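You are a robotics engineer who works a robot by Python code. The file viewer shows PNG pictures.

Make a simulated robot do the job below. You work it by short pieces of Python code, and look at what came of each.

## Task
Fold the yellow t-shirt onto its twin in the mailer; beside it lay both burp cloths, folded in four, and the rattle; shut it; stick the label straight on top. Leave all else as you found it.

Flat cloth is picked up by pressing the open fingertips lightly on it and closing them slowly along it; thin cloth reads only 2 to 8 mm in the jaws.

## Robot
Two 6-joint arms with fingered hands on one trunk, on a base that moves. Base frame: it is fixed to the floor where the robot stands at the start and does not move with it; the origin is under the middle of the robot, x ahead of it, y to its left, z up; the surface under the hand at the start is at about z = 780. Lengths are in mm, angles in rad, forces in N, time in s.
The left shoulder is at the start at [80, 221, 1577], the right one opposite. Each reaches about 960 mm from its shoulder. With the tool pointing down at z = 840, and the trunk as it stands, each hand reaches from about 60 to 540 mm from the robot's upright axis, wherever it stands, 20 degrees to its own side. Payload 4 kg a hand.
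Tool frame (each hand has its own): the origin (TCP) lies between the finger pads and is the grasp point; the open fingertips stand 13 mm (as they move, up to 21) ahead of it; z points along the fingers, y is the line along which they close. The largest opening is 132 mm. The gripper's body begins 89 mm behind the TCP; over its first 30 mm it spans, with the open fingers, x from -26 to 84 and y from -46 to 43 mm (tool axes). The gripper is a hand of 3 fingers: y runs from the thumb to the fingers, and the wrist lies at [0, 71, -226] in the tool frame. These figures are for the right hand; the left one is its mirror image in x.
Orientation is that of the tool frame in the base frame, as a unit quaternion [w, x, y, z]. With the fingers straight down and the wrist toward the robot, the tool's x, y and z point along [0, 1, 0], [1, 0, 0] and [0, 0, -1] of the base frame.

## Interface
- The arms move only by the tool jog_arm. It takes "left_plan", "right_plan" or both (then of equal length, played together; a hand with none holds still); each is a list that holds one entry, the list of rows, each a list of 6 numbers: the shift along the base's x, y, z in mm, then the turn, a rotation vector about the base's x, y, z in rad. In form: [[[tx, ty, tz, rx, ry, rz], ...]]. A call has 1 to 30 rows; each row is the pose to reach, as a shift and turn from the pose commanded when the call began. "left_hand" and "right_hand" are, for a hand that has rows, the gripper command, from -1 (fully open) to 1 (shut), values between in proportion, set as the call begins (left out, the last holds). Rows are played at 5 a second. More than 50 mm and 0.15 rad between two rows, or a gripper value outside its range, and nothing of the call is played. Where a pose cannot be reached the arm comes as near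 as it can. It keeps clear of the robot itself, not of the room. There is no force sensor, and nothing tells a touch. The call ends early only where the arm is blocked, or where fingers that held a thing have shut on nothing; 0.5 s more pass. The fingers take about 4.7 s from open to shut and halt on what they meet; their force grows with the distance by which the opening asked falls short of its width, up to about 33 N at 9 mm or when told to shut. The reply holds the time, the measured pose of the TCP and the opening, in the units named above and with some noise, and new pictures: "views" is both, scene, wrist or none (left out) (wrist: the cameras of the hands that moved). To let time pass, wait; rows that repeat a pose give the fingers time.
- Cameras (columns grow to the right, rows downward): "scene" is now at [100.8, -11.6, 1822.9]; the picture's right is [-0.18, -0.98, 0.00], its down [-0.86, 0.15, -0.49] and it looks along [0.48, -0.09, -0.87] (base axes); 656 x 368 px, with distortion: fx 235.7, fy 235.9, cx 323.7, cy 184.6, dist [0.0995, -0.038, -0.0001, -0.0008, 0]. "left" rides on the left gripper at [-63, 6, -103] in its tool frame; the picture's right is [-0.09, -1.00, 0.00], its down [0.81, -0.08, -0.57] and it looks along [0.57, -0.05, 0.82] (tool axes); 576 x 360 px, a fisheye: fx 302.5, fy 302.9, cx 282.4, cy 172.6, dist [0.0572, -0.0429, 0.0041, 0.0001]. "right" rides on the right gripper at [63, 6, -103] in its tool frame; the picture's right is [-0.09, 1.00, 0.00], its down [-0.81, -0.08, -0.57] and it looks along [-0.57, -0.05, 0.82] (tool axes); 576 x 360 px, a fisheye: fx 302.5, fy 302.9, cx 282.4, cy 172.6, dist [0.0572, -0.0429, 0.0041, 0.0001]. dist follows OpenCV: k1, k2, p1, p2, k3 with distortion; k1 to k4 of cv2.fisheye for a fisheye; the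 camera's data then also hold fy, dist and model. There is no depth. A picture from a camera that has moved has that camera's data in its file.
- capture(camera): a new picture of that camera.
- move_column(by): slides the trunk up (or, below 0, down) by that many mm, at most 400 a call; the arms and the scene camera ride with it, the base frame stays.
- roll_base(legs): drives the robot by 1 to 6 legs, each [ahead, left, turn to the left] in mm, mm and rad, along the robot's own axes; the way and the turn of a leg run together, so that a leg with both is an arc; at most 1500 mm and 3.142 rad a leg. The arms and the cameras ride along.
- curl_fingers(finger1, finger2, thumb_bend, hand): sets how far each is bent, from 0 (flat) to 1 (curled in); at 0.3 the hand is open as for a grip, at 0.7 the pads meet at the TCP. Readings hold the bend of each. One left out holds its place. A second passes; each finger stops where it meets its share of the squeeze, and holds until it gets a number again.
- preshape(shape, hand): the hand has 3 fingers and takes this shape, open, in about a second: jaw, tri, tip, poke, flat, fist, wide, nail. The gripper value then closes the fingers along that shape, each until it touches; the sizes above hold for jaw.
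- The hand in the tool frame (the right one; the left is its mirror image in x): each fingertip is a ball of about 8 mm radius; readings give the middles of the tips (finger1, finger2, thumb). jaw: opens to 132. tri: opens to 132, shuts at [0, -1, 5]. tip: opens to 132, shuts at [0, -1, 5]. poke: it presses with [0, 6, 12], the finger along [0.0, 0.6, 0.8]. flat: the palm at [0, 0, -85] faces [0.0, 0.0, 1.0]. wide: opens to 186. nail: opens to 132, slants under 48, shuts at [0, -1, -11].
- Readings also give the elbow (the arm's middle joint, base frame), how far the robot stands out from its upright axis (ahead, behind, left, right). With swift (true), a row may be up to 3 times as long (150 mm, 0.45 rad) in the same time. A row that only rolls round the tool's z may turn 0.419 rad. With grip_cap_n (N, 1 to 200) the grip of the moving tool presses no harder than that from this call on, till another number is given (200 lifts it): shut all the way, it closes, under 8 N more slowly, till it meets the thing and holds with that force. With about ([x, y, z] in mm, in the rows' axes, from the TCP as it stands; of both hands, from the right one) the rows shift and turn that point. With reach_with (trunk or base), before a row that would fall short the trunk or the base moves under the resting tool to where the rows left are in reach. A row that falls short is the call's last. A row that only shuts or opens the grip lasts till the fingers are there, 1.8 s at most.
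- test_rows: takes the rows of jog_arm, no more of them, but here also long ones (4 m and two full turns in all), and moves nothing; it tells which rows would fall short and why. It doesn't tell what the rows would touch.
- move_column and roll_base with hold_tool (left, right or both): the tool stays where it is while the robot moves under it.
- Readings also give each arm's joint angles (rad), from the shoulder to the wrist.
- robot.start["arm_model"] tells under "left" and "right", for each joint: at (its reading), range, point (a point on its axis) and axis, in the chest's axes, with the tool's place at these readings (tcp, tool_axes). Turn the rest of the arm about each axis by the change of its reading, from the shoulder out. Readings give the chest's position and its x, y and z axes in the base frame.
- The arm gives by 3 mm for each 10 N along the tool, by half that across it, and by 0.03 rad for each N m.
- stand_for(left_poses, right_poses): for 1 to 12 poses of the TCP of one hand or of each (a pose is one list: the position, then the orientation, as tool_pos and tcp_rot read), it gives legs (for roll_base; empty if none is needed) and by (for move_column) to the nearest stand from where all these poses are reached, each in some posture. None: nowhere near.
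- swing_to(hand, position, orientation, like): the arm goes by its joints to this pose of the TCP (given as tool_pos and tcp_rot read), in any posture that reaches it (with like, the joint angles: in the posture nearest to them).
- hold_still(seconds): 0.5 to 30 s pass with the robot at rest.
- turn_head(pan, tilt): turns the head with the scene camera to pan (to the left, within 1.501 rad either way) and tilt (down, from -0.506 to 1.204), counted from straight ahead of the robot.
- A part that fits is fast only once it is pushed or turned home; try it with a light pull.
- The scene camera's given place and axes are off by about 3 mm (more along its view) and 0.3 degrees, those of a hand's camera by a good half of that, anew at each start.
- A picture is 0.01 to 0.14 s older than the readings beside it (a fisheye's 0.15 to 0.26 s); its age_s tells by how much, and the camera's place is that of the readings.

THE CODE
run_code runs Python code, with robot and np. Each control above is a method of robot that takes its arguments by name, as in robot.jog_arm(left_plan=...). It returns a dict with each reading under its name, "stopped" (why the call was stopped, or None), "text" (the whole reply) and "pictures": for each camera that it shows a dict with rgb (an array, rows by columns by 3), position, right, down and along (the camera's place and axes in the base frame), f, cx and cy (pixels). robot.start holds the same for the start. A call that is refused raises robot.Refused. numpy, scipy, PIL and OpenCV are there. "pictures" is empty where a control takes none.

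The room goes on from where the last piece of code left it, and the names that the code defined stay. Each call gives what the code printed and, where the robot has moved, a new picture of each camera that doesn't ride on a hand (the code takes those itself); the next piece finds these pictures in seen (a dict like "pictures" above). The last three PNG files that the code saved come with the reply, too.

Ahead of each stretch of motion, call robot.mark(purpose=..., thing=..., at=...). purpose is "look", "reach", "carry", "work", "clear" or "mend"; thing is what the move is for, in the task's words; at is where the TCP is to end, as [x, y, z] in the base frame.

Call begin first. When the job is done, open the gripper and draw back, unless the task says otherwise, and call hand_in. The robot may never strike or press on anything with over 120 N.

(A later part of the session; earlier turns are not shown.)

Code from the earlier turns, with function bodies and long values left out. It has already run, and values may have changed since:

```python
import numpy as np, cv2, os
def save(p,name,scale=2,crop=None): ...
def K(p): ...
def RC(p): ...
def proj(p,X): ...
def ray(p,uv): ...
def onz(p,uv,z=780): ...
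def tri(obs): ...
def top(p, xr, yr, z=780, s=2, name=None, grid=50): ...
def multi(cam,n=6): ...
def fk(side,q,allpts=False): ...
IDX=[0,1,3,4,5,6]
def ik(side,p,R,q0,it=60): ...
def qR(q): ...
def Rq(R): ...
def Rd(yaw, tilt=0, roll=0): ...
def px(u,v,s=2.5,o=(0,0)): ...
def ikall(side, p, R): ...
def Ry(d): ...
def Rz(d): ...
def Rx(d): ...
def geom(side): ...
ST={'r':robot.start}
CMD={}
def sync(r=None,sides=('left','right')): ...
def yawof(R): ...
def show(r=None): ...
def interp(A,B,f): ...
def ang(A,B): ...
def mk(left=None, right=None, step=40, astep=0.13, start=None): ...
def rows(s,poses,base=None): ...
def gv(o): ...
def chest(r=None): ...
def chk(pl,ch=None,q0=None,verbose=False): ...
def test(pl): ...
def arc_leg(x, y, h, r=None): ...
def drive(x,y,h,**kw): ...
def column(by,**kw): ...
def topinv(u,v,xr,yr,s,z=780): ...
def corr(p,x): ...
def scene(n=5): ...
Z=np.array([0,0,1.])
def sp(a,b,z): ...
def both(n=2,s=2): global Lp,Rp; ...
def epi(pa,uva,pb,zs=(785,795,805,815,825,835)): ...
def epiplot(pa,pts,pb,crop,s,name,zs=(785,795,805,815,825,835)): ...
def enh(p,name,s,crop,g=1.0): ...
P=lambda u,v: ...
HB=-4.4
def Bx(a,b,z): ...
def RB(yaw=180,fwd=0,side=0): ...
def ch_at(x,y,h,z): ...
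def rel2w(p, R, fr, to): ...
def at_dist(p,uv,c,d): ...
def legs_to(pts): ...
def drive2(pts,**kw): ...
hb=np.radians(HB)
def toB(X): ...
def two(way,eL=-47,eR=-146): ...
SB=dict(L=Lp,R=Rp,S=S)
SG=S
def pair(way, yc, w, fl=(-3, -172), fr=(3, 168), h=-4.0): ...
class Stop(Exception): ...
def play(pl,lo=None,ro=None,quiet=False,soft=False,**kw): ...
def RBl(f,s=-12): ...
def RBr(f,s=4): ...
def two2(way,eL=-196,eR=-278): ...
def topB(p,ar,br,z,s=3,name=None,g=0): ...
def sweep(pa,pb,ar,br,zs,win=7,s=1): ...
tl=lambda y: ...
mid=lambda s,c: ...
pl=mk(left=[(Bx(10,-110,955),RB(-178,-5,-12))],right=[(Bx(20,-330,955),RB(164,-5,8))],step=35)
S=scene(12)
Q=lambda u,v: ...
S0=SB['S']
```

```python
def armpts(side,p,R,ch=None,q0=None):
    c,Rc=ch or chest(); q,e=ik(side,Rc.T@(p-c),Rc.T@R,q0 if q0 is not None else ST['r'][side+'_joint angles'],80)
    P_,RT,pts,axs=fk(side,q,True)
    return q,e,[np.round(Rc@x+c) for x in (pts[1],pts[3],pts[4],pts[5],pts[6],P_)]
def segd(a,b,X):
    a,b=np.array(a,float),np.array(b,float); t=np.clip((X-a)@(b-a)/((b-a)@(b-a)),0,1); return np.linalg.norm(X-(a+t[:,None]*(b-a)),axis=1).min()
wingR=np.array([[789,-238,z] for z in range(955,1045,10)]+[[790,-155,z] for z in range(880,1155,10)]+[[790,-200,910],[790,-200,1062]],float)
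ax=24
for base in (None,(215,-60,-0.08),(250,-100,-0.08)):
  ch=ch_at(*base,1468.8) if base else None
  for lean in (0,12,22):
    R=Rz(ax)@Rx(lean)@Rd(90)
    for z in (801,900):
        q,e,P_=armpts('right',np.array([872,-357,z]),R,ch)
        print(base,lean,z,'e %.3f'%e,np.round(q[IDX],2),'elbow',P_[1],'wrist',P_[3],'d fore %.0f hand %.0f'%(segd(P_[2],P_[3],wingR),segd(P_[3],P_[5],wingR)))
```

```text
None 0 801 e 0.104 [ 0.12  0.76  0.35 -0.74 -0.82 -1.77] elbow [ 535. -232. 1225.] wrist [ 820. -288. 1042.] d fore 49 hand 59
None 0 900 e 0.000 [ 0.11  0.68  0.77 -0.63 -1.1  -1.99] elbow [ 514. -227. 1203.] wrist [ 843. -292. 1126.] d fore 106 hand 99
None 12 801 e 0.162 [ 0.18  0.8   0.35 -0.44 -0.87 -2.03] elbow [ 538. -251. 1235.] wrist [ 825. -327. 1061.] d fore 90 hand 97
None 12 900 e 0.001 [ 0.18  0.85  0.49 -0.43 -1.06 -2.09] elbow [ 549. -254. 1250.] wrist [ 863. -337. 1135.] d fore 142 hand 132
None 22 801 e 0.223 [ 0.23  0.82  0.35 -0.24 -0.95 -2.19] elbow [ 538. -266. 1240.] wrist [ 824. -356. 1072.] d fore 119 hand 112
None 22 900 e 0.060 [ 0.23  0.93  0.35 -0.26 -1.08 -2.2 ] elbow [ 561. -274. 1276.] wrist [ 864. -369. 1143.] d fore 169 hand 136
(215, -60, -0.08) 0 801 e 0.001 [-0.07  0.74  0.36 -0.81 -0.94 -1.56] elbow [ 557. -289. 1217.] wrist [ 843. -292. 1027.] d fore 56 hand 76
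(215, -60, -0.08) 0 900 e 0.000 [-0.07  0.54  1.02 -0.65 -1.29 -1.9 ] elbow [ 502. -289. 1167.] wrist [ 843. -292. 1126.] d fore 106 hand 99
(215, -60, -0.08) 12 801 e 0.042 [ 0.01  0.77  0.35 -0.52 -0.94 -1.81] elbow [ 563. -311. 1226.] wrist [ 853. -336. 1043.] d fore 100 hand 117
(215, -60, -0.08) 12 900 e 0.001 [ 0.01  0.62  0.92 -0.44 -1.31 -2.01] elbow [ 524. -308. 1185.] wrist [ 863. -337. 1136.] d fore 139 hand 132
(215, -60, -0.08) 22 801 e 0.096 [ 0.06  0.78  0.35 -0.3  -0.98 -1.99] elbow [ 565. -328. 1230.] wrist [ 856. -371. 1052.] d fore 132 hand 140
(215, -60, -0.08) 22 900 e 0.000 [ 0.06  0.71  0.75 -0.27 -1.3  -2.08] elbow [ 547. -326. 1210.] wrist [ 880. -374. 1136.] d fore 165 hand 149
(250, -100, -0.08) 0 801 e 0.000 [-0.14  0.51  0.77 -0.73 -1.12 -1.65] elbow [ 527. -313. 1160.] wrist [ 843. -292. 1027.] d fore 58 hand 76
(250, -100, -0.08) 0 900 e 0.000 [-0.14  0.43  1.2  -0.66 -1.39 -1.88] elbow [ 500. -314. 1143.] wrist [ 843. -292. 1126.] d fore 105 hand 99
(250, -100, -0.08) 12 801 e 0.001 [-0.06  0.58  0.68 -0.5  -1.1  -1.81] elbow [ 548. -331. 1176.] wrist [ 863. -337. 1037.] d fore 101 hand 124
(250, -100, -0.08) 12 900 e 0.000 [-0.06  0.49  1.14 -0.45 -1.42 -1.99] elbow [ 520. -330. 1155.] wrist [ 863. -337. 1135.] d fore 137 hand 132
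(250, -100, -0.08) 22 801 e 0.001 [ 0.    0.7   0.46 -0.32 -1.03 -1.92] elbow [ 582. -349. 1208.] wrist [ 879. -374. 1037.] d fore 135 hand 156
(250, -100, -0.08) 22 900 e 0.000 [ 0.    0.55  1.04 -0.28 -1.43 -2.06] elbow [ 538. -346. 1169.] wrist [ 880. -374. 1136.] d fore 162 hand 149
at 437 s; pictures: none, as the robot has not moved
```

```python
Rb0=Rz(HB)
H1,HZ,LL=209.,868.,213.
def lidT(th):
    # lid frame: origin on the hinge (e2=0), rotation about e2 that tips the lid toward the robot by th degrees
    return Bx(H1,0,HZ),Rb0@Ry(-th)
def flap_pose(th,phi,b,r=52,lead=0,side=0,yaw=180):
    o,Rl=lidT(th); Rf=Rl@Ry(-phi)
    p=o+Rl@np.array([0,b,LL])+Rf@np.array([0,0,r+4.])
    return p,Rf@Ry(-lead)@Rx(side)@Rd(yaw)
WC={'left':-17.,'right':-312.}
def wing_pose(s,th,psi,ss=160,r=64,tilt=48,flip=False):
    sg=1 if s=='left' else -1
    o,Rl=lidT(th); Rw=Rl@Rz(sg*psi)
    R=Rw@Rx(-sg*tilt)@Rd(0 if flip else 180)
    p=o+Rl@np.array([0,WC[s],ss])+Rw@np.array([0,sg*r,0])-R[:,2]*4.5
    return p,R
def evalseq(s,seq,ch,q0=None,pr=True):
    c,Rc=ch; best=None
    starts=[q0] if q0 is not None else ikall(s,Rc.T@(seq[0][0]-c),Rc.T@seq[0][1])
    out=[]
    for q in starts:
        Q=[];E=[]
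        for p,R in seq:
            q,e=ik(s,Rc.T@(p-c),Rc.T@R,q,40); Q.append(q.copy());E.append(e)
        out.append((np.array(Q),np.array(E)))
        if pr: print('   ',s,'bad',np.where(np.array(E)>0.005)[0].tolist(),'q0',np.round(Q[0][IDX],2),'qN',np.round(Q[-1][IDX],2))
    if not starts and pr: print('   ',s,'no start')
    return out
for base,cz in [((195,45),1469),((195,45),1350),((250,40),1469),((250,40),1400),((150,45),1400)]:
    ch=ch_at(*base,hb,cz); print(base,cz)
    R=Rz(24)@Rx(12)@Rd(90); q,e,P_=armpts('right',np.array([872,-357,801]),R,ch); print('  rattle e %.3f'%e,np.round(q[IDX],2),'d %.0f'%segd(P_[2],P_[3],wingR))
    print('  flap')
    for s,b in (('left',-110),('right',-220)):
        evalseq(s,[flap_pose(0,f,b,lead=25-f*0.45) for f in range(0,131,10)],ch)
    print('  wings')
    for s in ('left','right'):
        evalseq(s,[wing_pose(s,0,f) for f in range(0,91,10)]+[wing_pose(s,t,92) for t in range(5,56,5)],ch)
```

```text
(195, 45) 1469
  rattle e 0.147 [ 0.17  0.8   0.35 -0.44 -0.87 -2.02] d 90
  flap
    left bad [] q0 [-0.43  0.25  2.04 -0.42 -1.22 -2.8 ] qN [-0.56 -0.07  1.33 -2.74 -1.24 -0.57]
    left bad [] q0 [-0.43  0.25  2.04  2.72  1.22  0.34] qN [-0.56 -0.07  1.33  0.4   1.24  2.58]
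    right bad [] q0 [-0.4   0.23  2.06 -0.39 -1.22 -2.82] qN [-0.53 -0.09  1.35 -2.76 -1.23 -0.53]
    right bad [] q0 [-0.4   0.23  2.06  2.75  1.22  0.32] qN [-0.53 -0.09  1.34  0.38  1.23  2.61]
  wings
    left bad [4, 5, 6, 7, 8, 9, 10, 11, 12, 13, 14, 15, 16, 17, 18, 19, 20] q0 [ 0.33  0.3   1.55 -2.26  1.3   0.  ] qN [-1.87 -1.04  2.57 -2.86  2.01  3.  ]
    right bad [4, 5, 6, 7, 8, 9, 10, 11, 12, 13, 14, 15, 16, 17, 18, 19, 20] q0 [ 0.35  0.31  1.54 -2.25  1.32 -0.01] qN [-1.87 -1.07  2.57 -2.86  2.01  3.  ]
(195, 45) 1350
  rattle e 0.001 [ 0.17  0.77  0.7  -0.41 -1.18 -2.14] d 78
  flap
    left bad [] q0 [-0.43  0.48  2.14 -0.39 -1.52 -2.93] qN [-0.56 -0.15  1.76 -2.66 -0.91 -0.74]
    left bad [] q0 [-0.43  0.48  2.14  2.75  1.52  0.21] qN [-0.56 -0.15  1.76  0.48  0.92  2.4 ]
    right bad [] q0 [-0.4   0.47  2.16 -0.37 -1.53 -2.95] qN [-0.53 -0.17  1.78 -2.68 -0.9  -0.7 ]
    right bad [] q0 [-0.4   0.47  2.16  2.78  1.53  0.2 ] qN [-0.53 -0.17  1.78  0.46  0.9   2.44]
  wings
    left bad [] q0 [ 0.33  0.41  1.76  0.84 -1.51 -2.9 ] qN [-0.84 -0.39  1.68 -1.72 -1.62  0.44]
    left bad [4, 5, 6, 7, 8, 9, 10, 11, 12, 13, 14, 15, 16, 17, 18, 19, 20] q0 [ 0.33  0.41  1.76 -2.3   1.51  0.25] qN [-1.87 -1.11  2.57 -2.86  2.01  3.  ]
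    right bad [] q0 [ 0.35  0.42  1.75  0.86 -1.52 -2.91] qN [-0.8  -0.41  1.69 -1.73 -1.58  0.46]
    right bad [4, 5, 6, 7, 8, 9, 10, 11, 12, 13, 14, 15, 16, 17, 18, 19, 20] q0 [ 0.35  0.42  1.75 -2.29  1.52  0.23] qN [-1.87 -1.15  2.57 -2.86  2.01  3.  ]
(250, 40) 1469
  rattle e 0.000 [ 0.19  0.72  0.43 -0.49 -0.88 -1.99] d 86
  flap
    left bad [] q0 [-0.5   0.13  2.2  -0.47 -1.28 -2.77] qN [-0.67 -0.19  1.44 -2.68 -1.28 -0.66]
    left bad [] q0 [-0.5   0.13  2.2   2.68  1.28  0.37] qN [-0.67 -0.19  1.44  0.46  1.29  2.48]
    right bad [] q0 [-0.47  0.12  2.22 -0.44 -1.28 -2.8 ] qN [-0.63 -0.21  1.46 -2.7  -1.27 -0.63]
    right bad [] q0 [-0.47  0.12  2.22  2.7   1.28  0.34] qN [-0.63 -0.21  1.46  0.44  1.27  2.51]
  wings
    left bad [4, 5, 6, 7, 8, 9, 10, 11, 12, 13, 14, 15, 16, 17, 18, 19, 20] q0 [ 0.37  0.17  1.74 -2.25  1.36  0.02] qN [-1.87 -0.99  2.57 -2.86  2.01  3.  ]
    right bad [5, 6, 7, 8, 9, 10, 11, 12, 13, 14, 15, 16, 17, 18, 19, 20] q0 [ 0.39  0.18  1.72 -2.24  1.38  0.  ] qN [-1.87 -1.02  2.57 -2.86  2.01  3.  ]
(250, 40) 1400
  rattle e 0.001 [ 0.19  0.57  0.91 -0.4  -1.19 -2.16] d 77
  flap
    left bad [] q0 [-0.5   0.27  2.27 -0.45 -1.47 -2.87] qN [-0.67 -0.25  1.71 -2.64 -1.1  -0.76]
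    left bad [] q0 [-0.5   0.27  2.27  2.69  1.47  0.27] qN [-0.67 -0.25  1.71  0.5   1.1   2.38]
    right bad [] q0 [-0.47  0.26  2.29 -0.42 -1.47 -2.89] qN [-0.63 -0.27  1.72 -2.66 -1.09 -0.72]
    right bad [] q0 [-0.47  0.26  2.29  2.72  1.47  0.25] qN [-0.63 -0.27  1.72  0.48  1.09  2.42]
  wings
    left bad [] q0 [ 0.37  0.22  1.87  0.87 -1.49 -2.97] qN [-1.07 -0.4   1.53 -1.61 -1.85  0.59]
    left bad [4, 5, 6, 7, 8, 9, 10, 11, 12, 13, 14, 15, 16, 17, 18, 19, 20] q0 [ 0.37  0.22  1.87 -2.27  1.49  0.17] qN [-1.87 -1.02  2.57 -2.86  2.01  3.  ]
    right bad [] q0 [ 0.39  0.23  1.86  0.88 -1.5  -2.99] qN [-1.04 -0.42  1.54 -1.62 -1.82  0.6 ]
    right bad [4, 5, 6, 7, 8, 9, 10, 11, 12, 13, 14, 15, 16, 17, 18, 19, 20] q0 [ 0.39  0.23  1.86 -2.26  1.5   0.15] qN [-1.87 -1.05  2.57 -2.86  2.01  3.  ]
(150, 45) 1400
  rattle e 0.145 [ 0.16  0.9   0.35 -0.42 -0.97 -2.05] d 87
  flap
    left bad [] q0 [-0.38  0.45  1.98 -0.36 -1.33 -2.88] qN [-0.49 -0.04  1.5  -2.75 -1.02 -0.58]
    left bad [] q0 [-0.38  0.45  1.98  2.78  1.34  0.26] qN [-0.49 -0.04  1.5   0.39  1.02  2.56]
    right bad [] q0 [-0.37  0.44  1.98 -0.35 -1.34 -2.89] qN [-0.47 -0.04  1.51 -2.76 -1.01 -0.56]
    right bad [] q0 [-0.37  0.44  1.98  2.8   1.34  0.25] qN [-0.47 -0.04  1.51  0.38  1.01  2.58]
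  wings
    left bad [4, 5, 6, 7, 8, 9, 10, 11, 12, 13, 14, 15, 16, 17, 18, 19, 20] q0 [ 0.3   0.46  1.51 -2.29  1.37  0.11] qN [-1.52 -0.87  2.57 -2.86  2.01  3.  ]
    right bad [4, 5, 6, 7, 8, 9, 10, 11, 12, 13, 14, 15, 16, 17, 18, 19, 20] q0 [ 0.31  0.47  1.51 -2.29  1.37  0.1 ] qN [-1.51 -0.88  2.57 -2.86  2.01  3.  ]
at 437 s; pictures: none, as the robot has not moved
```

```python
show()
Rr=Rz(24)@Rx(12)@Rd(90)
c1,Rc1=chest(); chLow=(c1-Z*119,Rc1)
plA=mk(right=[((680,-330,985),Rx(10)@Rd(136)),((790,-385,1010),Rz(24)@Rx(12)@Rd(94))],step=45)
Q=chk(plA)
low=(plA['right'][-1][0]-Z*119,plA['right'][-1][1])
plB=mk(right=[((866,-362,868),Rr),((872,-357,801),Rr)],step=30,start={'right':low})
chk(plB,chLow,{'right':Q['right'][-1]})
for (p,R),ch in [(x,None) for x in plA['right']]+[(x,chLow) for x in [low]+plB['right']]:
    q,e,P_=armpts('right',p,R,ch); print(np.round(p),'e %.3f'%e,'fore %.0f hand %.0f'%(segd(P_[2],P_[3],wingR),segd(P_[3],P_[5],wingR)))
chk({'left':[CMD['left']]},chLow)
```

```text
t 436.9 stopped None base [195.3, 52.0, -0.08] chest z 1468.8
  left [608.9, 64.3, 955.6] err [-0.6  2.7  0.6] yaw 176 z [-0.1  -0.21 -0.97] open 29.5 bend [0.61, 0.61, 0.61] tips [[-11.4, 22.1, 5.5], [11.9, 21.9, 5.1], [-0.2, -22.9, 3.6]] q [-0.42 -0.17  2.11 -0.1  -1.31 -2.62]
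  right [602.0, -155.8, 956.1] err [-0.6  2.8  1.1] yaw 160 z [-0.08  0.15 -0.99] open 27.5 bend [0.61, 0.62, 0.62] tips [[11.5, 21.5, 5.2], [-11.5, 21.7, 5.7], [-0.2, -22.2, 3.7]] q [-0.12 -0.19  2.15 -0.12 -1.38 -2.73]
right n 8 bad rows [] qmin [-0.01 -0.14  1.38 -0.31 -1.53 -2.76] qmax [ 0.29  0.53  2.11 -0.11 -1.4  -2.45]
right n 6 bad rows [] qmin [ 0.18  0.59  0.64 -0.41 -1.49 -2.39] qmax [ 0.24  0.8   1.26 -0.33 -1.15 -2.13]
[ 618. -193.  961.] e 0.000 fore 230 hand 176
[ 634. -227.  967.] e 0.001 fore 225 hand 155
[ 649. -261.  973.] e 0.000 fore 225 hand 142
[ 665. -296.  979.] e 0.000 fore 231 hand 137
[ 680. -330.  985.] e 0.001 fore 240 hand 143
[ 717. -348.  993.] e 0.000 fore 225 hand 131
[ 753. -367. 1002.] e 0.000 fore 218 hand 133
[ 790. -385. 1010.] e 0.000 fore 215 hand 145
[ 790. -385.  891.] e 0.000 fore 146 hand 136
[ 815. -377.  883.] e 0.000 fore 128 hand 128
[ 841. -370.  876.] e 0.000 fore 112 hand 126
[ 866. -362.  868.] e 0.000 fore 100 hand 130
[ 868. -360.  846.] e 0.000 fore 90 hand 127
[ 870. -359.  823.] e 0.000 fore 83 hand 125
[ 872. -357.  801.] e 0.000 fore 78 hand 124
left n 1 bad rows [] qmin [-0.43 -0.    2.32 -0.11 -1.7  -2.65] qmax [-0.43 -0.    2.32 -0.11 -1.7  -2.65]
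at 437 s; pictures: none, as the robot has not moved
```

```python
robot.mark(purpose="reach",thing="rattle",at=[872,-357,801])
play(plA,ro=44)
column(-119,hold_tool='left')
Rr=Rz(24)@Rx(13)@Rd(90)
pl=mk(right=[((866,-368,868),Rr)],step=30); chk(pl); play(pl)
Rp=multi('right',5); save(Rp,'right.png',2)
top(Rp,(790,960),(-440,-280),799,5,'b.png',grid=20)
```

```text
t 439.3 stopped None base [195.3, 52.0, -0.08] chest z 1468.8
  left [608.2, 64.0, 955.5] err [-1.3  2.4  0.5] yaw 176 z [-0.1  -0.21 -0.97] open 29.5 bend [0.61, 0.61, 0.61] tips [[-11.4, 22.1, 5.5], [11.9, 21.9, 5.1], [-0.2, -22.9, 3.6]] q [-0.43 -0.17  2.12 -0.1  -1.31 -2.62]
  right [789.0, -382.5, 1010.3] err [-1.   2.5  0.3] yaw 118 z [-0.09  0.19 -0.98] open 42.9 bend [0.57, 0.57, 0.57] tips [[11.8, 29.2, 4.9], [-11.1, 29.8, 5.5], [-0.3, -31.6, 5.4]] q [ 0.27  0.51  1.42 -0.31 -1.55 -2.46]
t 442.0 stopped None base [195.3, 52.0, -0.08] chest z 1350.3
  left [609.0, 63.7, 955.9] err [0. 0. 0.] yaw 176 z [-0.1  -0.21 -0.97] open 29.5 bend [0.61, 0.61, 0.61] tips [[-11.4, 22.1, 5.5], [11.9, 21.9, 5.1], [-0.2, -22.9, 3.6]] q [-0.43 -0.02  2.35 -0.1  -1.7  -2.66]
  right [789.7, -382.6, 891.2] err [0. 0. 0.] yaw 118 z [-0.09  0.19 -0.98] open 42.9 bend [0.57, 0.57, 0.57] tips [[11.8, 29.2, 4.9], [-11.1, 29.8, 5.5], [-0.3, -31.6, 5.4]] q [ 0.27  0.52  1.42 -0.31 -1.55 -2.46]
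right n 3 bad rows [] qmin [ 0.2   0.59  0.93 -0.36 -1.5  -2.39] qmax [ 0.24  0.75  1.26 -0.33 -1.38 -2.26]
t 443.1 stopped None base [195.4, 52.0, -0.08] chest z 1350.3
  left [609.0, 63.7, 955.7] err [ 0.   0.  -0.2] yaw 176 z [-0.1  -0.21 -0.97] open 29.5 bend [0.61, 0.61, 0.61] tips [[-11.4, 22.1, 5.5], [11.9, 21.9, 5.1], [-0.2, -22.9, 3.6]] q [-0.43 -0.02  2.35 -0.1  -1.7  -2.66]
  right [865.6, -368.1, 868.1] err [-0.4 -0.1  0.1] yaw 114 z [-0.09  0.2  -0.97] open 42.9 bend [0.57, 0.57, 0.57] tips [[11.8, 29.2, 4.9], [-11.1, 29.8, 5.5], [-0.3, -31.6, 5.4]] q [ 0.2   0.74  0.97 -0.36 -1.4  -2.26]
at 443 s; pictures: scene, right.png, b.png
```

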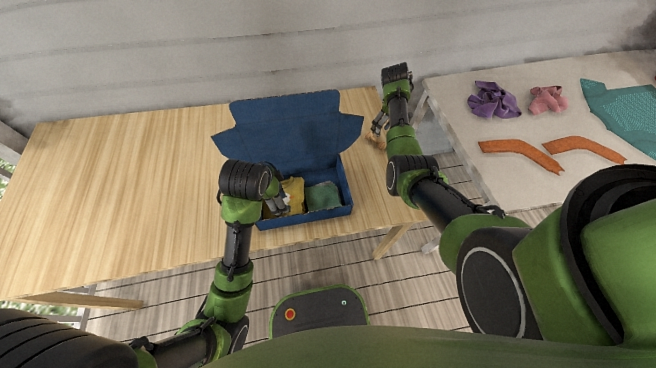

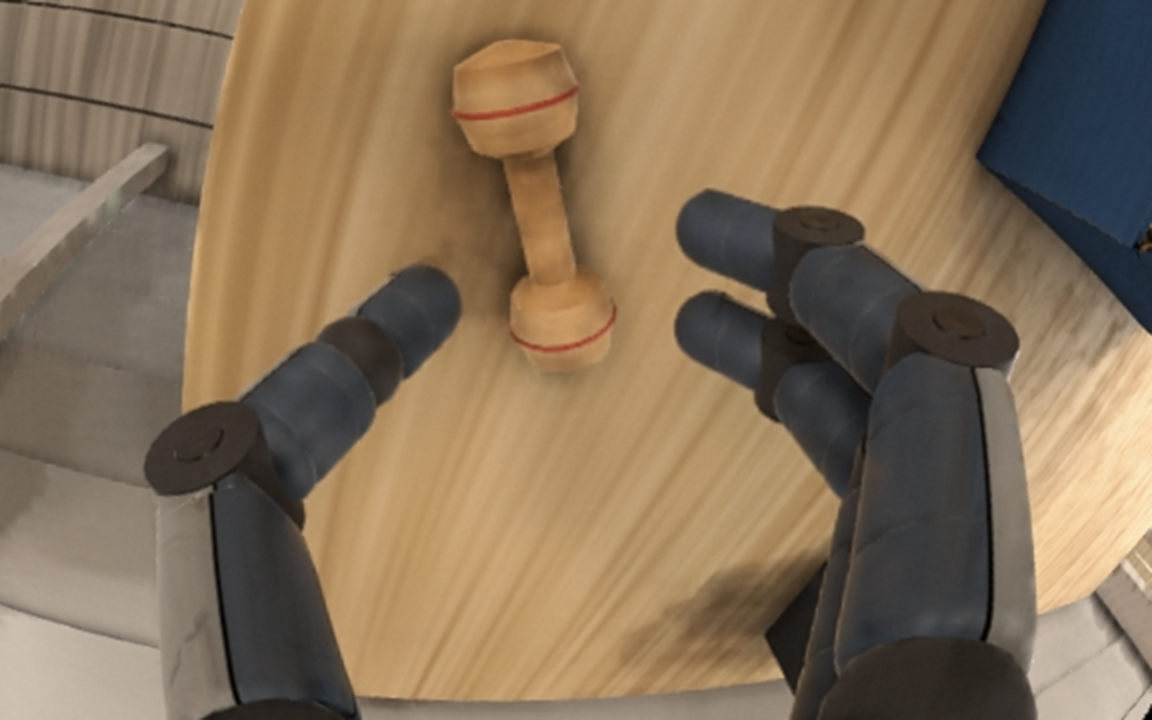

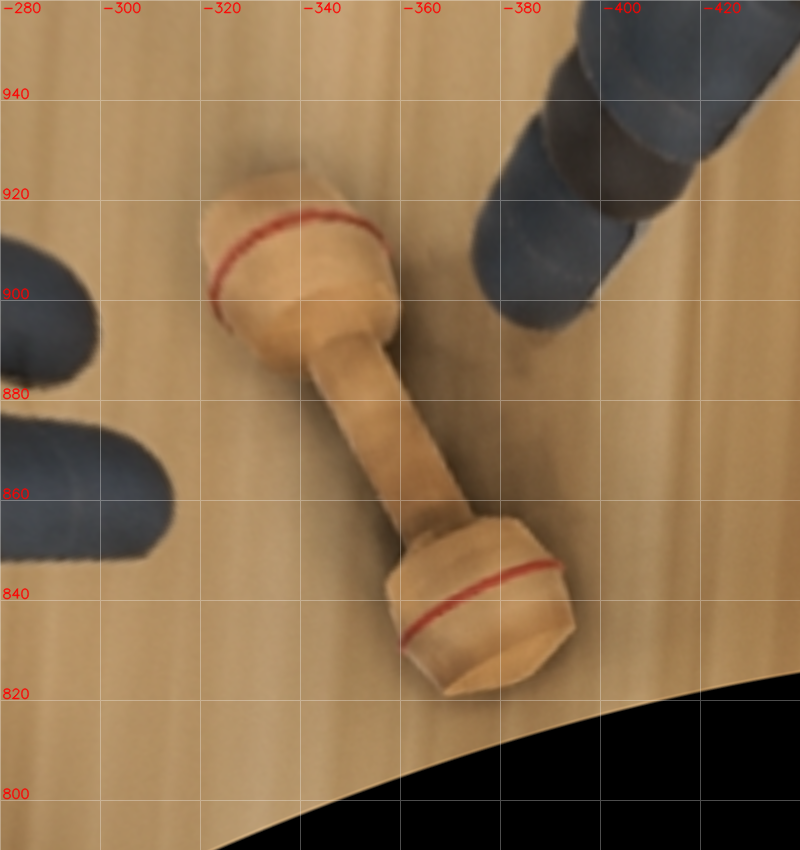

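```python
import inspect
print(CMD)
both()
```

```text
{'left': (array([609. ,  63.7, 955.9]), array([[-0.04019775, -0.99380188, -0.10364345],
       [-0.97679206,  0.06092484, -0.20534223],
       [ 0.21038395,  0.0929838 , -0.97318683]])), 'right': (array([ 866., -368.,  868.]), array([[-0.91354546, -0.39631201, -0.09149584],
       [-0.40673664,  0.89013135,  0.20550301],
       [ 0.        ,  0.22495105, -0.97437006]]))}
at 443 s; pictures: left.png, right.png
```

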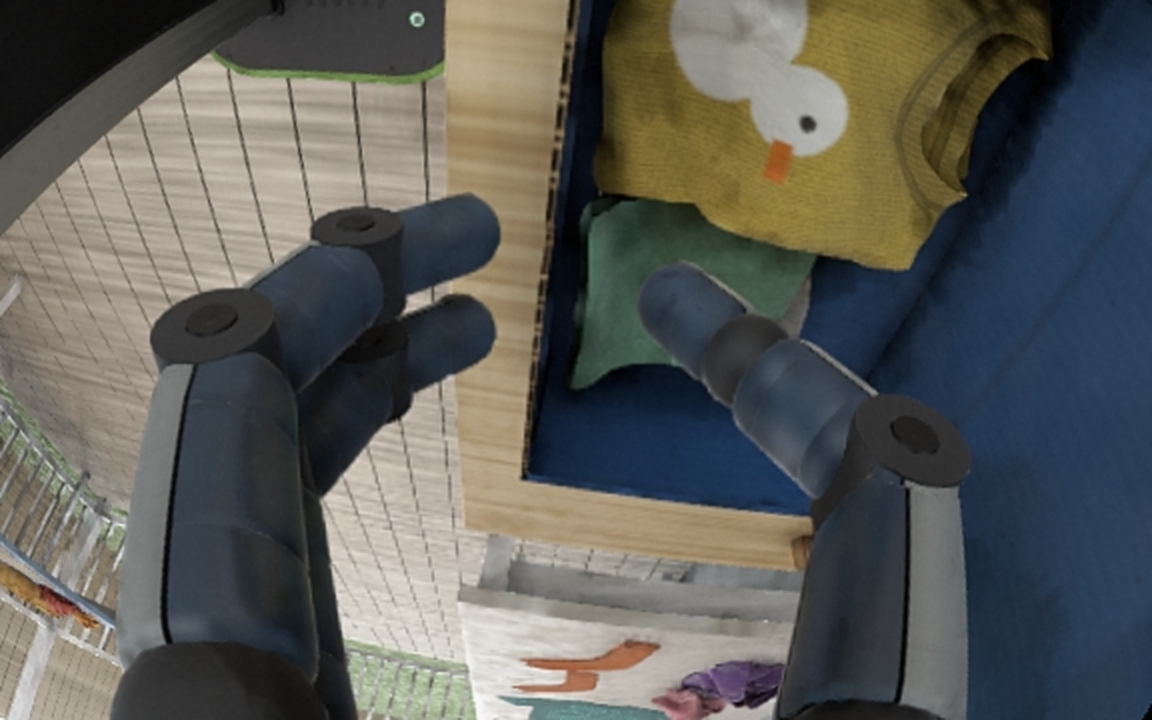

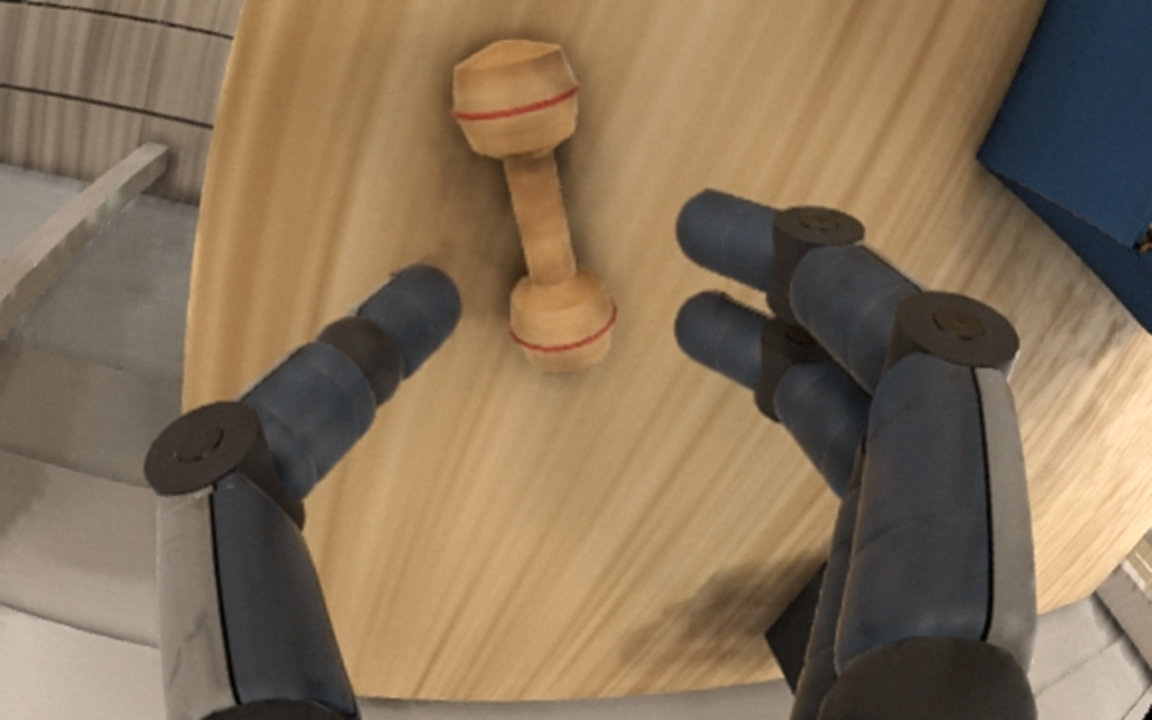

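```python
for nm,uv in dict(h1=(515,102),h2=(563,322),s1=(530,160),s2=(553,277)).items():
    print(nm,onz(Rp,P(*uv),799).round(1))
Rg=Rz(28)@Rx(13)@Rd(90)
pg=np.array([871,-358,801.5])
for t in ([12,28,5],[-12,28,5],[0,-29,4],[12,15,5],[-12,15,5],[0,-16,4]):
    print(t,(pg+Rg@np.array(t)).round(1))
show()
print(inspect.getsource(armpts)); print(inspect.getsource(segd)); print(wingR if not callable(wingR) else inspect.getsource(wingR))
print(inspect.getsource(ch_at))
```

```text
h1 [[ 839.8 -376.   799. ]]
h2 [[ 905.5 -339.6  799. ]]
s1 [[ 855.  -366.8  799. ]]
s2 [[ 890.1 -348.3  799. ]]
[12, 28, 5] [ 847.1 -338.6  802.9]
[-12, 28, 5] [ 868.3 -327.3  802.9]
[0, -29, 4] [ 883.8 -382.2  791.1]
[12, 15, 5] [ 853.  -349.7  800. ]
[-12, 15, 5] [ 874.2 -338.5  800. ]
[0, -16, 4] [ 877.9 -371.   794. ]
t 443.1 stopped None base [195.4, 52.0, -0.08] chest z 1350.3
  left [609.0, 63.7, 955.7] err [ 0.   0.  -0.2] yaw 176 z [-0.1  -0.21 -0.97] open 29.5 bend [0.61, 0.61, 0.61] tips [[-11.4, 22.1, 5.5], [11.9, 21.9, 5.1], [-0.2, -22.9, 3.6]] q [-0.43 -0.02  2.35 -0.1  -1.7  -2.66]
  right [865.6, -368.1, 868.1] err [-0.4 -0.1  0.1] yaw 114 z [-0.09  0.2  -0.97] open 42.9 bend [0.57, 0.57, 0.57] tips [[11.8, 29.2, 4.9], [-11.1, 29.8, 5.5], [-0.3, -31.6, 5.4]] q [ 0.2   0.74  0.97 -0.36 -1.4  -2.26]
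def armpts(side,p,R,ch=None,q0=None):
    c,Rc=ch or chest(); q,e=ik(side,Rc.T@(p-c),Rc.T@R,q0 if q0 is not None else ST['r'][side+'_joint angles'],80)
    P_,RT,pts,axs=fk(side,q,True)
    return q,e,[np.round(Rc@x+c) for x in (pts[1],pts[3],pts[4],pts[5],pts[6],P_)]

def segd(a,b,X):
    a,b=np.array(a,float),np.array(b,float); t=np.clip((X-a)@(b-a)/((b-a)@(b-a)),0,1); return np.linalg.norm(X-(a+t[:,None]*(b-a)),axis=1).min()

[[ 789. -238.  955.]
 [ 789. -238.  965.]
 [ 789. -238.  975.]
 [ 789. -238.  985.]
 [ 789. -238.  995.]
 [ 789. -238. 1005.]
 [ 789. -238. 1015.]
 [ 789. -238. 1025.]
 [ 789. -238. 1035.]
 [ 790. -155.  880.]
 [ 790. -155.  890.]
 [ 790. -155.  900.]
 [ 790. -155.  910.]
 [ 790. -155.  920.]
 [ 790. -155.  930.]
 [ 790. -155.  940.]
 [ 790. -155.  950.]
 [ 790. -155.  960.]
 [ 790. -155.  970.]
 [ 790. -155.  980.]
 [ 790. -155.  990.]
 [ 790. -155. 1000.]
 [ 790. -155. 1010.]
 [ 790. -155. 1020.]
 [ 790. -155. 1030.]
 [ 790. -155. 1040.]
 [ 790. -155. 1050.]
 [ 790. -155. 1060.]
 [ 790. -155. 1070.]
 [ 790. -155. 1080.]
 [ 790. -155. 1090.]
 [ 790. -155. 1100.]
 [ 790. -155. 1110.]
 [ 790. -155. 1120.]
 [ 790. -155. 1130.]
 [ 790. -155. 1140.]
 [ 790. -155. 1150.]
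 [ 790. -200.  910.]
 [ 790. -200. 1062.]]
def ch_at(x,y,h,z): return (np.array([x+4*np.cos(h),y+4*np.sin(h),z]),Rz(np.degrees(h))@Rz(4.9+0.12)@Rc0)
at 443 s; pictures: none, as the robot has not moved
```

```python
Rg=Rz(28.5)@Rx(13)@Rd(90)
pg=np.array([872.5,-357.6,799])-Rg[:,2]*4.3
print(pg)
robot.mark(purpose='reach',thing='rattle',at=pg.round().tolist())
pl=mk(right=[(pg+Z*30,Rg),(pg,Rg)],step=[22,12])
chk(pl)
r=play(pl,ro=38); show()
Rp=multi('right',2); save(Rp,'right.png',2)
```

```text
[ 872.96155067 -358.4500706   803.18979128]
right n 5 bad rows [] qmin [ 0.19  0.76  0.65 -0.37 -1.31 -2.27] qmax [ 0.19  0.8   0.86 -0.35 -1.14 -2.23]
t 444.7 stopped None base [195.4, 52.0, -0.08] chest z 1350.3
  left [609.1, 63.7, 955.5] err [ 0.1  0.  -0.4] yaw 176 z [-0.1  -0.21 -0.97] open 29.5 bend [0.61, 0.61, 0.61] tips [[-11.4, 22.1, 5.5], [11.9, 21.9, 5.1], [-0.2, -22.9, 3.6]] q [-0.43 -0.02  2.35 -0.1  -1.7  -2.66]
  right [872.6, -358.6, 802.9] err [-0.4 -0.1 -0.3] yaw 118 z [-0.11  0.2  -0.97] open 37.2 bend [0.59, 0.59, 0.58] tips [[12.2, 26.3, 5.2], [-12.1, 25.9, 5.5], [-0.3, -27.3, 4.1]] q [ 0.19  0.78  0.7  -0.37 -1.16 -2.24]
t 444.7 stopped None base [195.4, 52.0, -0.08] chest z 1350.3
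  left [609.1, 63.7, 955.5] err [ 0.1  0.  -0.4] yaw 176 z [-0.1  -0.21 -0.97] open 29.5 bend [0.61, 0.61, 0.61] tips [[-11.4, 22.1, 5.5], [11.9, 21.9, 5.1], [-0.2, -22.9, 3.6]] q [-0.43 -0.02  2.35 -0.1  -1.7  -2.66]
  right [872.6, -358.6, 802.9] err [-0.4 -0.1 -0.3] yaw 118 z [-0.11  0.2  -0.97] open 37.2 bend [0.59, 0.59, 0.58] tips [[12.2, 26.3, 5.2], [-12.1, 25.9, 5.5], [-0.3, -27.3, 4.1]] q [ 0.19  0.78  0.7  -0.37 -1.16 -2.24]
at 445 s; pictures: scene, right.png
```

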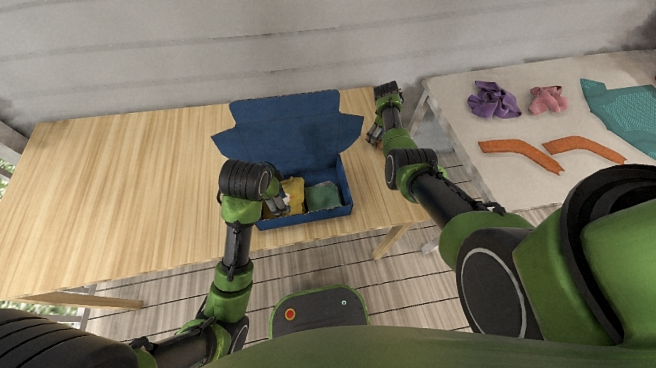

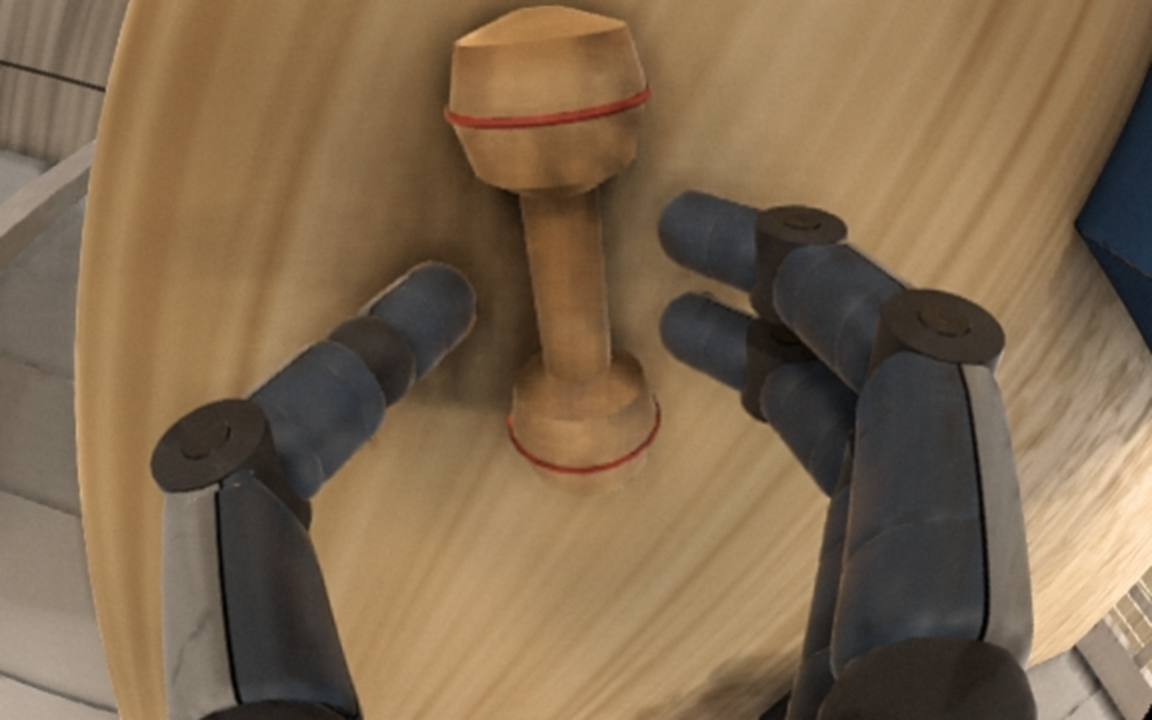

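```python
r=play({'right':[CMD['right']]*2},ro=0,grip_cap_n=15); show()
Rp=multi('right',2); save(Rp,'right.png',2)
print(Bx(177,-245,800), Bx(209,-312,868), Bx(0,-319,868))
```

```text
t 447.1 stopped None base [195.4, 52.0, -0.08] chest z 1350.3
  left [609.1, 63.7, 955.5] err [ 0.1  0.  -0.4] yaw 176 z [-0.1  -0.21 -0.97] open 29.5 bend [0.61, 0.61, 0.61] tips [[-11.4, 22.1, 5.5], [11.9, 21.9, 5.1], [-0.2, -22.9, 3.6]] q [-0.43 -0.02  2.35 -0.1  -1.7  -2.66]
  right [872.5, -358.6, 802.7] err [-0.5 -0.1 -0.5] yaw 118 z [-0.11  0.2  -0.97] open 11.7 bend [0.67, 0.67, 0.66] tips [[11.7, 12.9, 5.1], [-12.4, 12.1, 4.7], [0.0, -12.4, 3.4]] q [ 0.19  0.78  0.7  -0.37 -1.16 -2.24]
t 447.1 stopped None base [195.4, 52.0, -0.08] chest z 1350.3
  left [609.1, 63.7, 955.5] err [ 0.1  0.  -0.4] yaw 176 z [-0.1  -0.21 -0.97] open 29.5 bend [0.61, 0.61, 0.61] tips [[-11.4, 22.1, 5.5], [11.9, 21.9, 5.1], [-0.2, -22.9, 3.6]] q [-0.43 -0.02  2.35 -0.1  -1.7  -2.66]
  right [872.5, -358.6, 802.7] err [-0.5 -0.1 -0.5] yaw 118 z [-0.11  0.2  -0.97] open 11.7 bend [0.67, 0.67, 0.66] tips [[11.7, 12.9, 5.1], [-12.4, 12.1, 4.7], [0.0, -12.4, 3.4]] q [ 0.19  0.78  0.7  -0.37 -1.16 -2.24]
[765.68217525 -85.85719227 800.        ] [ 792.44768844 -155.11473557  868.        ] [ 583.52663003 -146.05982796  868.        ]
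at 447 s; pictures: scene, right.png
```

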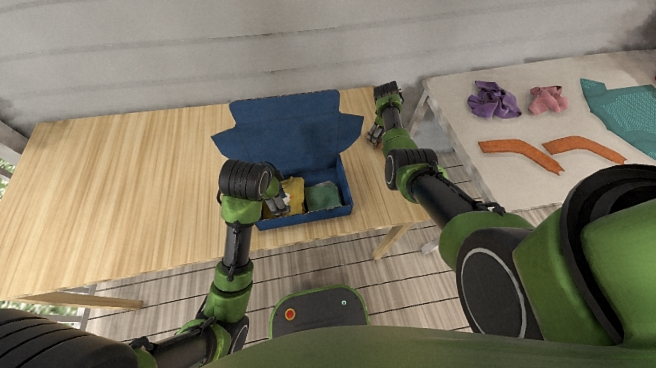

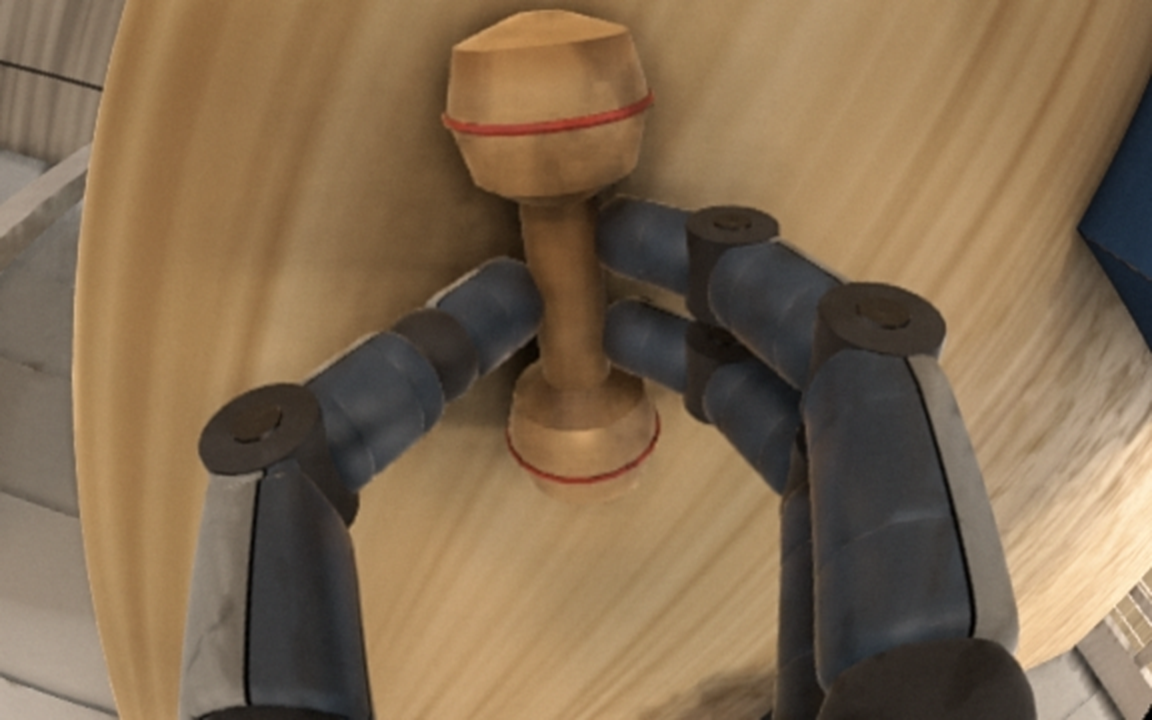

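```python
from scipy.spatial import cKDTree
def handsph(side,op=12):
    m=1 if side=='right' else -1; h=op/2+8; S=[]
    k=op/132.
    for x in (12,-12):
        S+=[(x,h,5,9),(x,h+8,-5,9),(x,h+15-8*k,-16,10),(x,h+20-14*k,-30,10),(x,38+25*k,-46,11),(x,36+16*k,-66,11),(x,33+6*k,-88,12)]
    S+=[(0,-h,4,9),(0,-h-8,-5,9),(0,-h-15+8*k,-16,10),(0,-h-20+14*k,-30,10),(0,-38-25*k,-46,11),(0,-36-16*k,-66,11),(0,-33-6*k,-88,12)]
    S+=[(0,-22,-108,26),(0,20,-108,26),(0,0,-135,36),(0,20,-170,40),(0,71,-226,52),(m*63,6,-108,22),(m*45,6,-125,22)]
    return np.array(S,float)
def lidpts(th=0,psi=0,phi=0,d=8):
    o,Rl=lidT(th); X=[]
    for s in np.arange(0,LL+1,d):
        for b in np.arange(WC['right'],WC['left']+1,d): X.append(o+Rl@np.array([0,b,s]))
    Rf=Rl@Ry(-phi)
    for r_ in np.arange(0,71,7):
        for b in np.arange(WC['right'],WC['left']+1,d): X.append(o+Rl@np.array([0,b,LL])+Rf@np.array([0,0,r_]))
    for s_,sg in (('left',1),('right',-1)):
        Rw=Rl@Rz(sg*psi)
        for s in np.arange(0,LL,d):
            w=np.interp(s,[0,20,50,90,174,LL],[0,30,62,82,82,0])
            for r_ in np.arange(0,w+1,d): X.append(o+Rl@np.array([0,WC[s_],s])+Rw@np.array([0,sg*r_,0]))
    return np.array(X)
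def wallpts(d=8):
    X=[]
    for z in np.arange(785,869,d-0.5):
        for b in np.arange(-329,1,d): X+= [Bx(0,b,z),Bx(209,b,z)]
        for a in np.arange(0,210,d): X+= [Bx(a,0,z),Bx(a,-13,z),Bx(a,-317,z),Bx(a,-329,z)]
    return np.array(X)
def clear(side,poses,X,op=12,extra=None,skip=0):
    T=cKDTree(X); S=handsph(side,op)
    if extra is not None: S=np.vstack([S,extra])
    q=np.array(ST['r'][side+'_joint angles'],float); out=[]
    for p,R in poses:
        q,e,pts=armpts(side,p,R,q0=q)
        d=T.query(p+S[:,:3]@R.T)[0]-S[:,3]
        fa=segd(pts[1],pts[3],X)
        out.append((round(d.min()),int(d.argmin()),round(fa),round(e,3)))
    return out
print(LL,WC,H1,HZ)
Rp_=RB(178,22)
prel=Bx(176,-245,812)
W=[(np.array([866,-366,850.]),Rg),(np.array([800,-382,895.]),Rz(30)@Rx(10)@Rd(90)),(np.array([690,-335,935.]),Rx(5)@Ry(-5)@Rd(135)),(np.array([665,-205,945.]),Ry(-14)@Rd(160)),(Bx(135,-247,915),Rp_),(Bx(165,-245,872),Rp_)]
pl=mk(right=W,step=[20,40,45,45,40,25]); Q=chk(pl)
rat=np.array([[38,0,4,19],[-38,0,4,19]],float)
XB=np.vstack([lidpts(),wallpts()])
print(clear('right',pl['right']+[(prel,Rp_)],XB,12,rat))
```

```text
213.0 {'left': -17.0, 'right': -312.0} 209.0 868.0
right n 20 bad rows [] qmin [-0.4  -0.12  0.74 -0.44 -1.54 -2.82] qmax [ 0.26  0.78  2.33 -0.19 -0.92 -2.26]
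[(83, 25, 93, np.float64(0.001)), (87, 25, 98, np.float64(0.0)), (92, 25, 106, np.float64(0.0)), (90, 25, 115, np.float64(0.0)), (93, 25, 127, np.float64(0.0)), (101, 25, 141, np.float64(0.0)), (93, 11, 156, np.float64(0.0)), (83, 29, 180, np.float64(0.0)), (84, 29, 216, np.float64(0.0)), (70, 29, 222, np.float64(0.0)), (70, 29, 227, np.float64(0.0)), (66, 29, 235, np.float64(0.0)), (58, 29, 248, np.float64(0.0)), (51, 29, 239, np.float64(0.0)), (40, 28, 235, np.float64(0.0)), (31, 28, 229, np.float64(0.0)), (35, 28, 218, np.float64(0.0)), (25, 28, 204, np.float64(0.0)), (18, 28, 191, np.float64(0.0)), (13, 18, 178, np.float64(0.0)), (2, 18, 126, np.float64(0.0))]
at 447 s; pictures: none, as the robot has not moved
```

```python
Rp_=RB(178,25)
W[-2]=(W[-2][0],Rp_);W[-1]=(Bx(162,-245,868),Rp_)
pl=mk(right=W,step=[20,40,45,45,40,25]); Q=chk(pl)
robot.mark(purpose='carry',thing='rattle',at=prel.round().tolist())
r=play(pl); show()
Rp=multi('right',2); save(Rp,'right.png',2)
topB(Rp,(80,230),(-340,-140),800,4,'t.png',g=1);
```

```text
right n 20 bad rows [] qmin [-0.41 -0.12  0.74 -0.5  -1.54 -2.82] qmax [ 0.26  0.78  2.33 -0.19 -0.85 -2.26]
t 452.1 stopped None base [195.4, 52.0, -0.08] chest z 1350.3
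  left [609.1, 64.3, 955.4] err [ 0.1  0.6 -0.5] yaw 176 z [-0.1  -0.21 -0.97] open 29.5 bend [0.61, 0.61, 0.61] tips [[-11.4, 22.1, 5.5], [11.9, 21.9, 5.1], [-0.2, -22.9, 3.6]] q [-0.43 -0.02  2.34 -0.1  -1.7  -2.66]
  right [750.7, -84.2, 868.7] err [-0.   0.5  0.7] yaw 173 z [ 0.42 -0.04 -0.91] open 11.4 bend [0.67, 0.67, 0.66] tips [[11.7, 12.9, 5.1], [-12.4, 12.1, 4.7], [0.0, -14.2, 2.8]] q [-0.39 -0.07  1.95 -0.51 -0.85 -2.59]
t 452.1 stopped None base [195.4, 52.0, -0.08] chest z 1350.3
  left [609.1, 64.3, 955.4] err [ 0.1  0.6 -0.5] yaw 176 z [-0.1  -0.21 -0.97] open 29.5 bend [0.61, 0.61, 0.61] tips [[-11.4, 22.1, 5.5], [11.9, 21.9, 5.1], [-0.2, -22.9, 3.6]] q [-0.43 -0.02  2.34 -0.1  -1.7  -2.66]
  right [750.7, -84.2, 868.7] err [-0.   0.5  0.7] yaw 173 z [ 0.42 -0.04 -0.91] open 11.4 bend [0.67, 0.67, 0.66] tips [[11.7, 12.9, 5.1], [-12.4, 12.1, 4.7], [0.0, -14.2, 2.8]] q [-0.39 -0.07  1.95 -0.51 -0.85 -2.59]
at 452 s; pictures: scene, right.png, t.png
```

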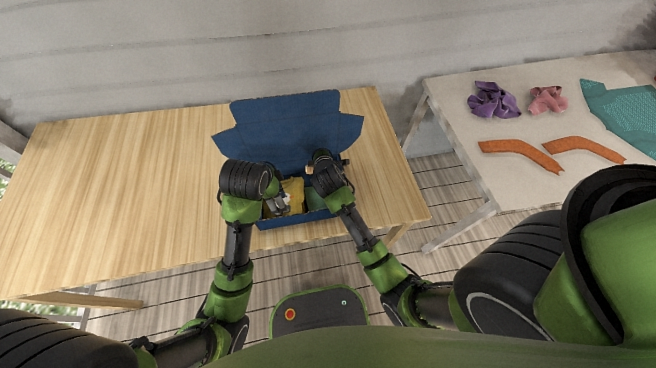

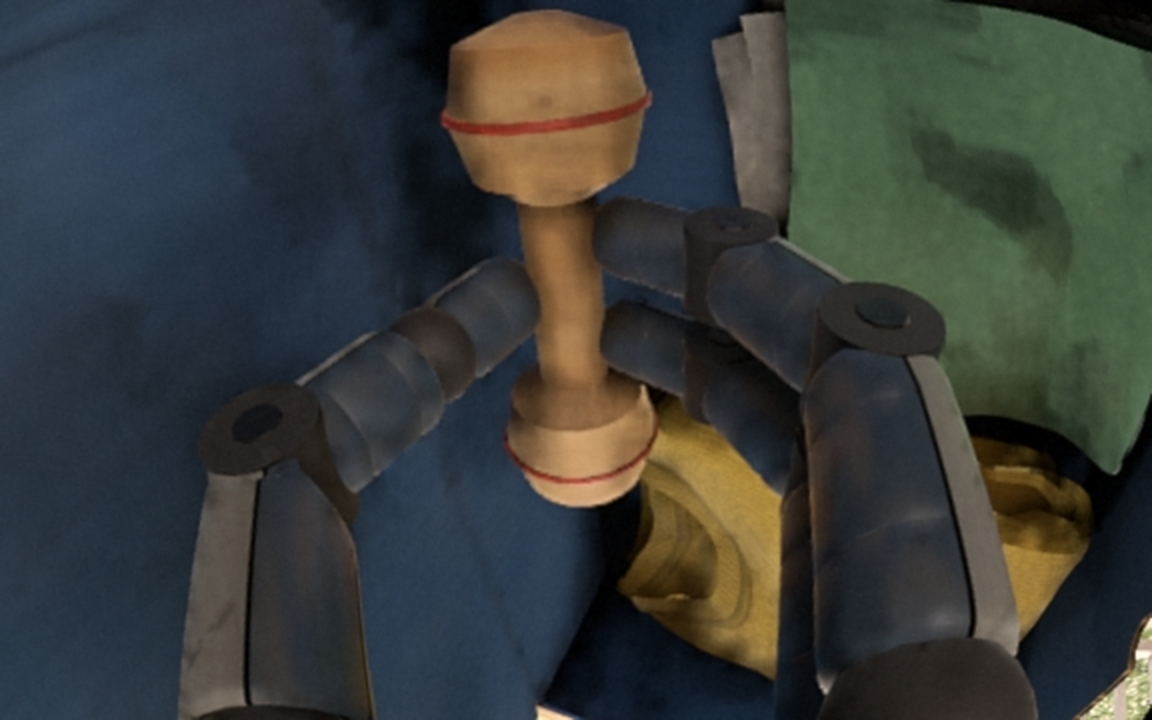

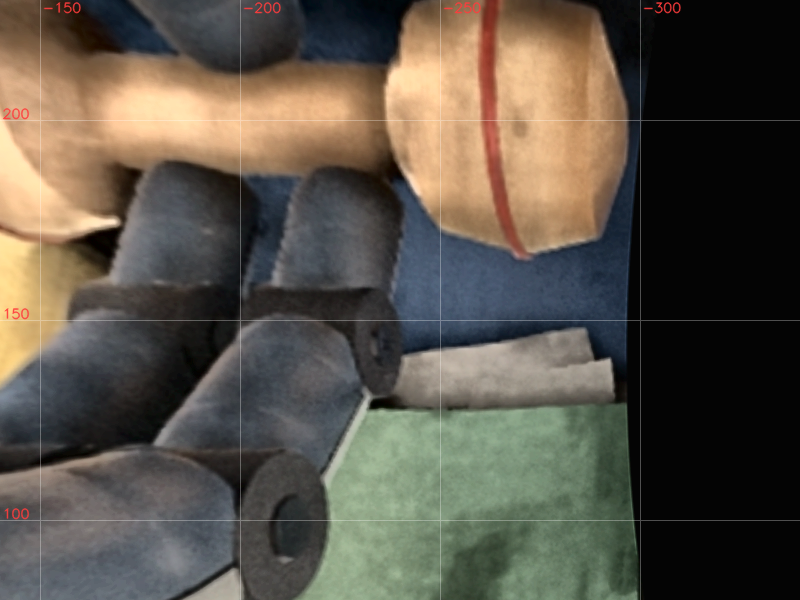

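```python
prel=Bx(175,-246,809)
pl=mk(right=[(Bx(171,-246,835),Rp_),(prel,Rp_)],step=[18,10])
r=play(pl); 
r=play({'right':[CMD['right']]*2},ro=27); show()
Rp=multi('right',2); save(Rp,'right.png',2)
```

```text
t 453.6 stopped None base [195.4, 52.0, -0.08] chest z 1350.3
  left [609.2, 64.2, 955.5] err [ 0.2  0.5 -0.4] yaw 176 z [-0.1  -0.21 -0.97] open 29.5 bend [0.61, 0.61, 0.61] tips [[-11.4, 22.1, 5.5], [11.9, 21.9, 5.1], [-0.2, -22.9, 3.6]] q [-0.43 -0.02  2.34 -0.1  -1.7  -2.66]
  right [763.4, -86.3, 809.6] err [-0.2  0.4  0.6] yaw 173 z [ 0.42 -0.04 -0.91] open 11.4 bend [0.67, 0.67, 0.66] tips [[11.7, 12.9, 5.1], [-12.4, 12.1, 4.7], [0.0, -14.2, 2.8]] q [-0.38 -0.05  1.77 -0.58 -0.69 -2.48]
t 455.4 stopped None base [195.4, 52.0, -0.08] chest z 1350.3
  left [609.2, 64.2, 955.5] err [ 0.2  0.5 -0.4] yaw 176 z [-0.1  -0.21 -0.97] open 29.5 bend [0.61, 0.61, 0.61] tips [[-11.4, 22.1, 5.5], [11.9, 21.9, 5.1], [-0.2, -22.9, 3.6]] q [-0.43 -0.02  2.34 -0.1  -1.7  -2.66]
  right [763.4, -86.1, 809.0] err [-0.2  0.6  0. ] yaw 173 z [ 0.42 -0.04 -0.91] open 26.6 bend [0.62, 0.62, 0.62] tips [[12.2, 22.2, 5.5], [-12.1, 20.7, 5.3], [-0.2, -24.1, 4.4]] q [-0.38 -0.05  1.76 -0.59 -0.69 -2.48]
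t 455.4 stopped None base [195.4, 52.0, -0.08] chest z 1350.3
  left [609.2, 64.2, 955.5] err [ 0.2  0.5 -0.4] yaw 176 z [-0.1  -0.21 -0.97] open 29.5 bend [0.61, 0.61, 0.61] tips [[-11.4, 22.1, 5.5], [11.9, 21.9, 5.1], [-0.2, -22.9, 3.6]] q [-0.43 -0.02  2.34 -0.1  -1.7  -2.66]
  right [763.4, -86.1, 809.0] err [-0.2  0.6  0. ] yaw 173 z [ 0.42 -0.04 -0.91] open 26.6 bend [0.62, 0.62, 0.62] tips [[12.2, 22.2, 5.5], [-12.1, 20.7, 5.3], [-0.2, -24.1, 4.4]] q [-0.38 -0.05  1.76 -0.59 -0.69 -2.48]
at 455 s; pictures: scene, right.png
```

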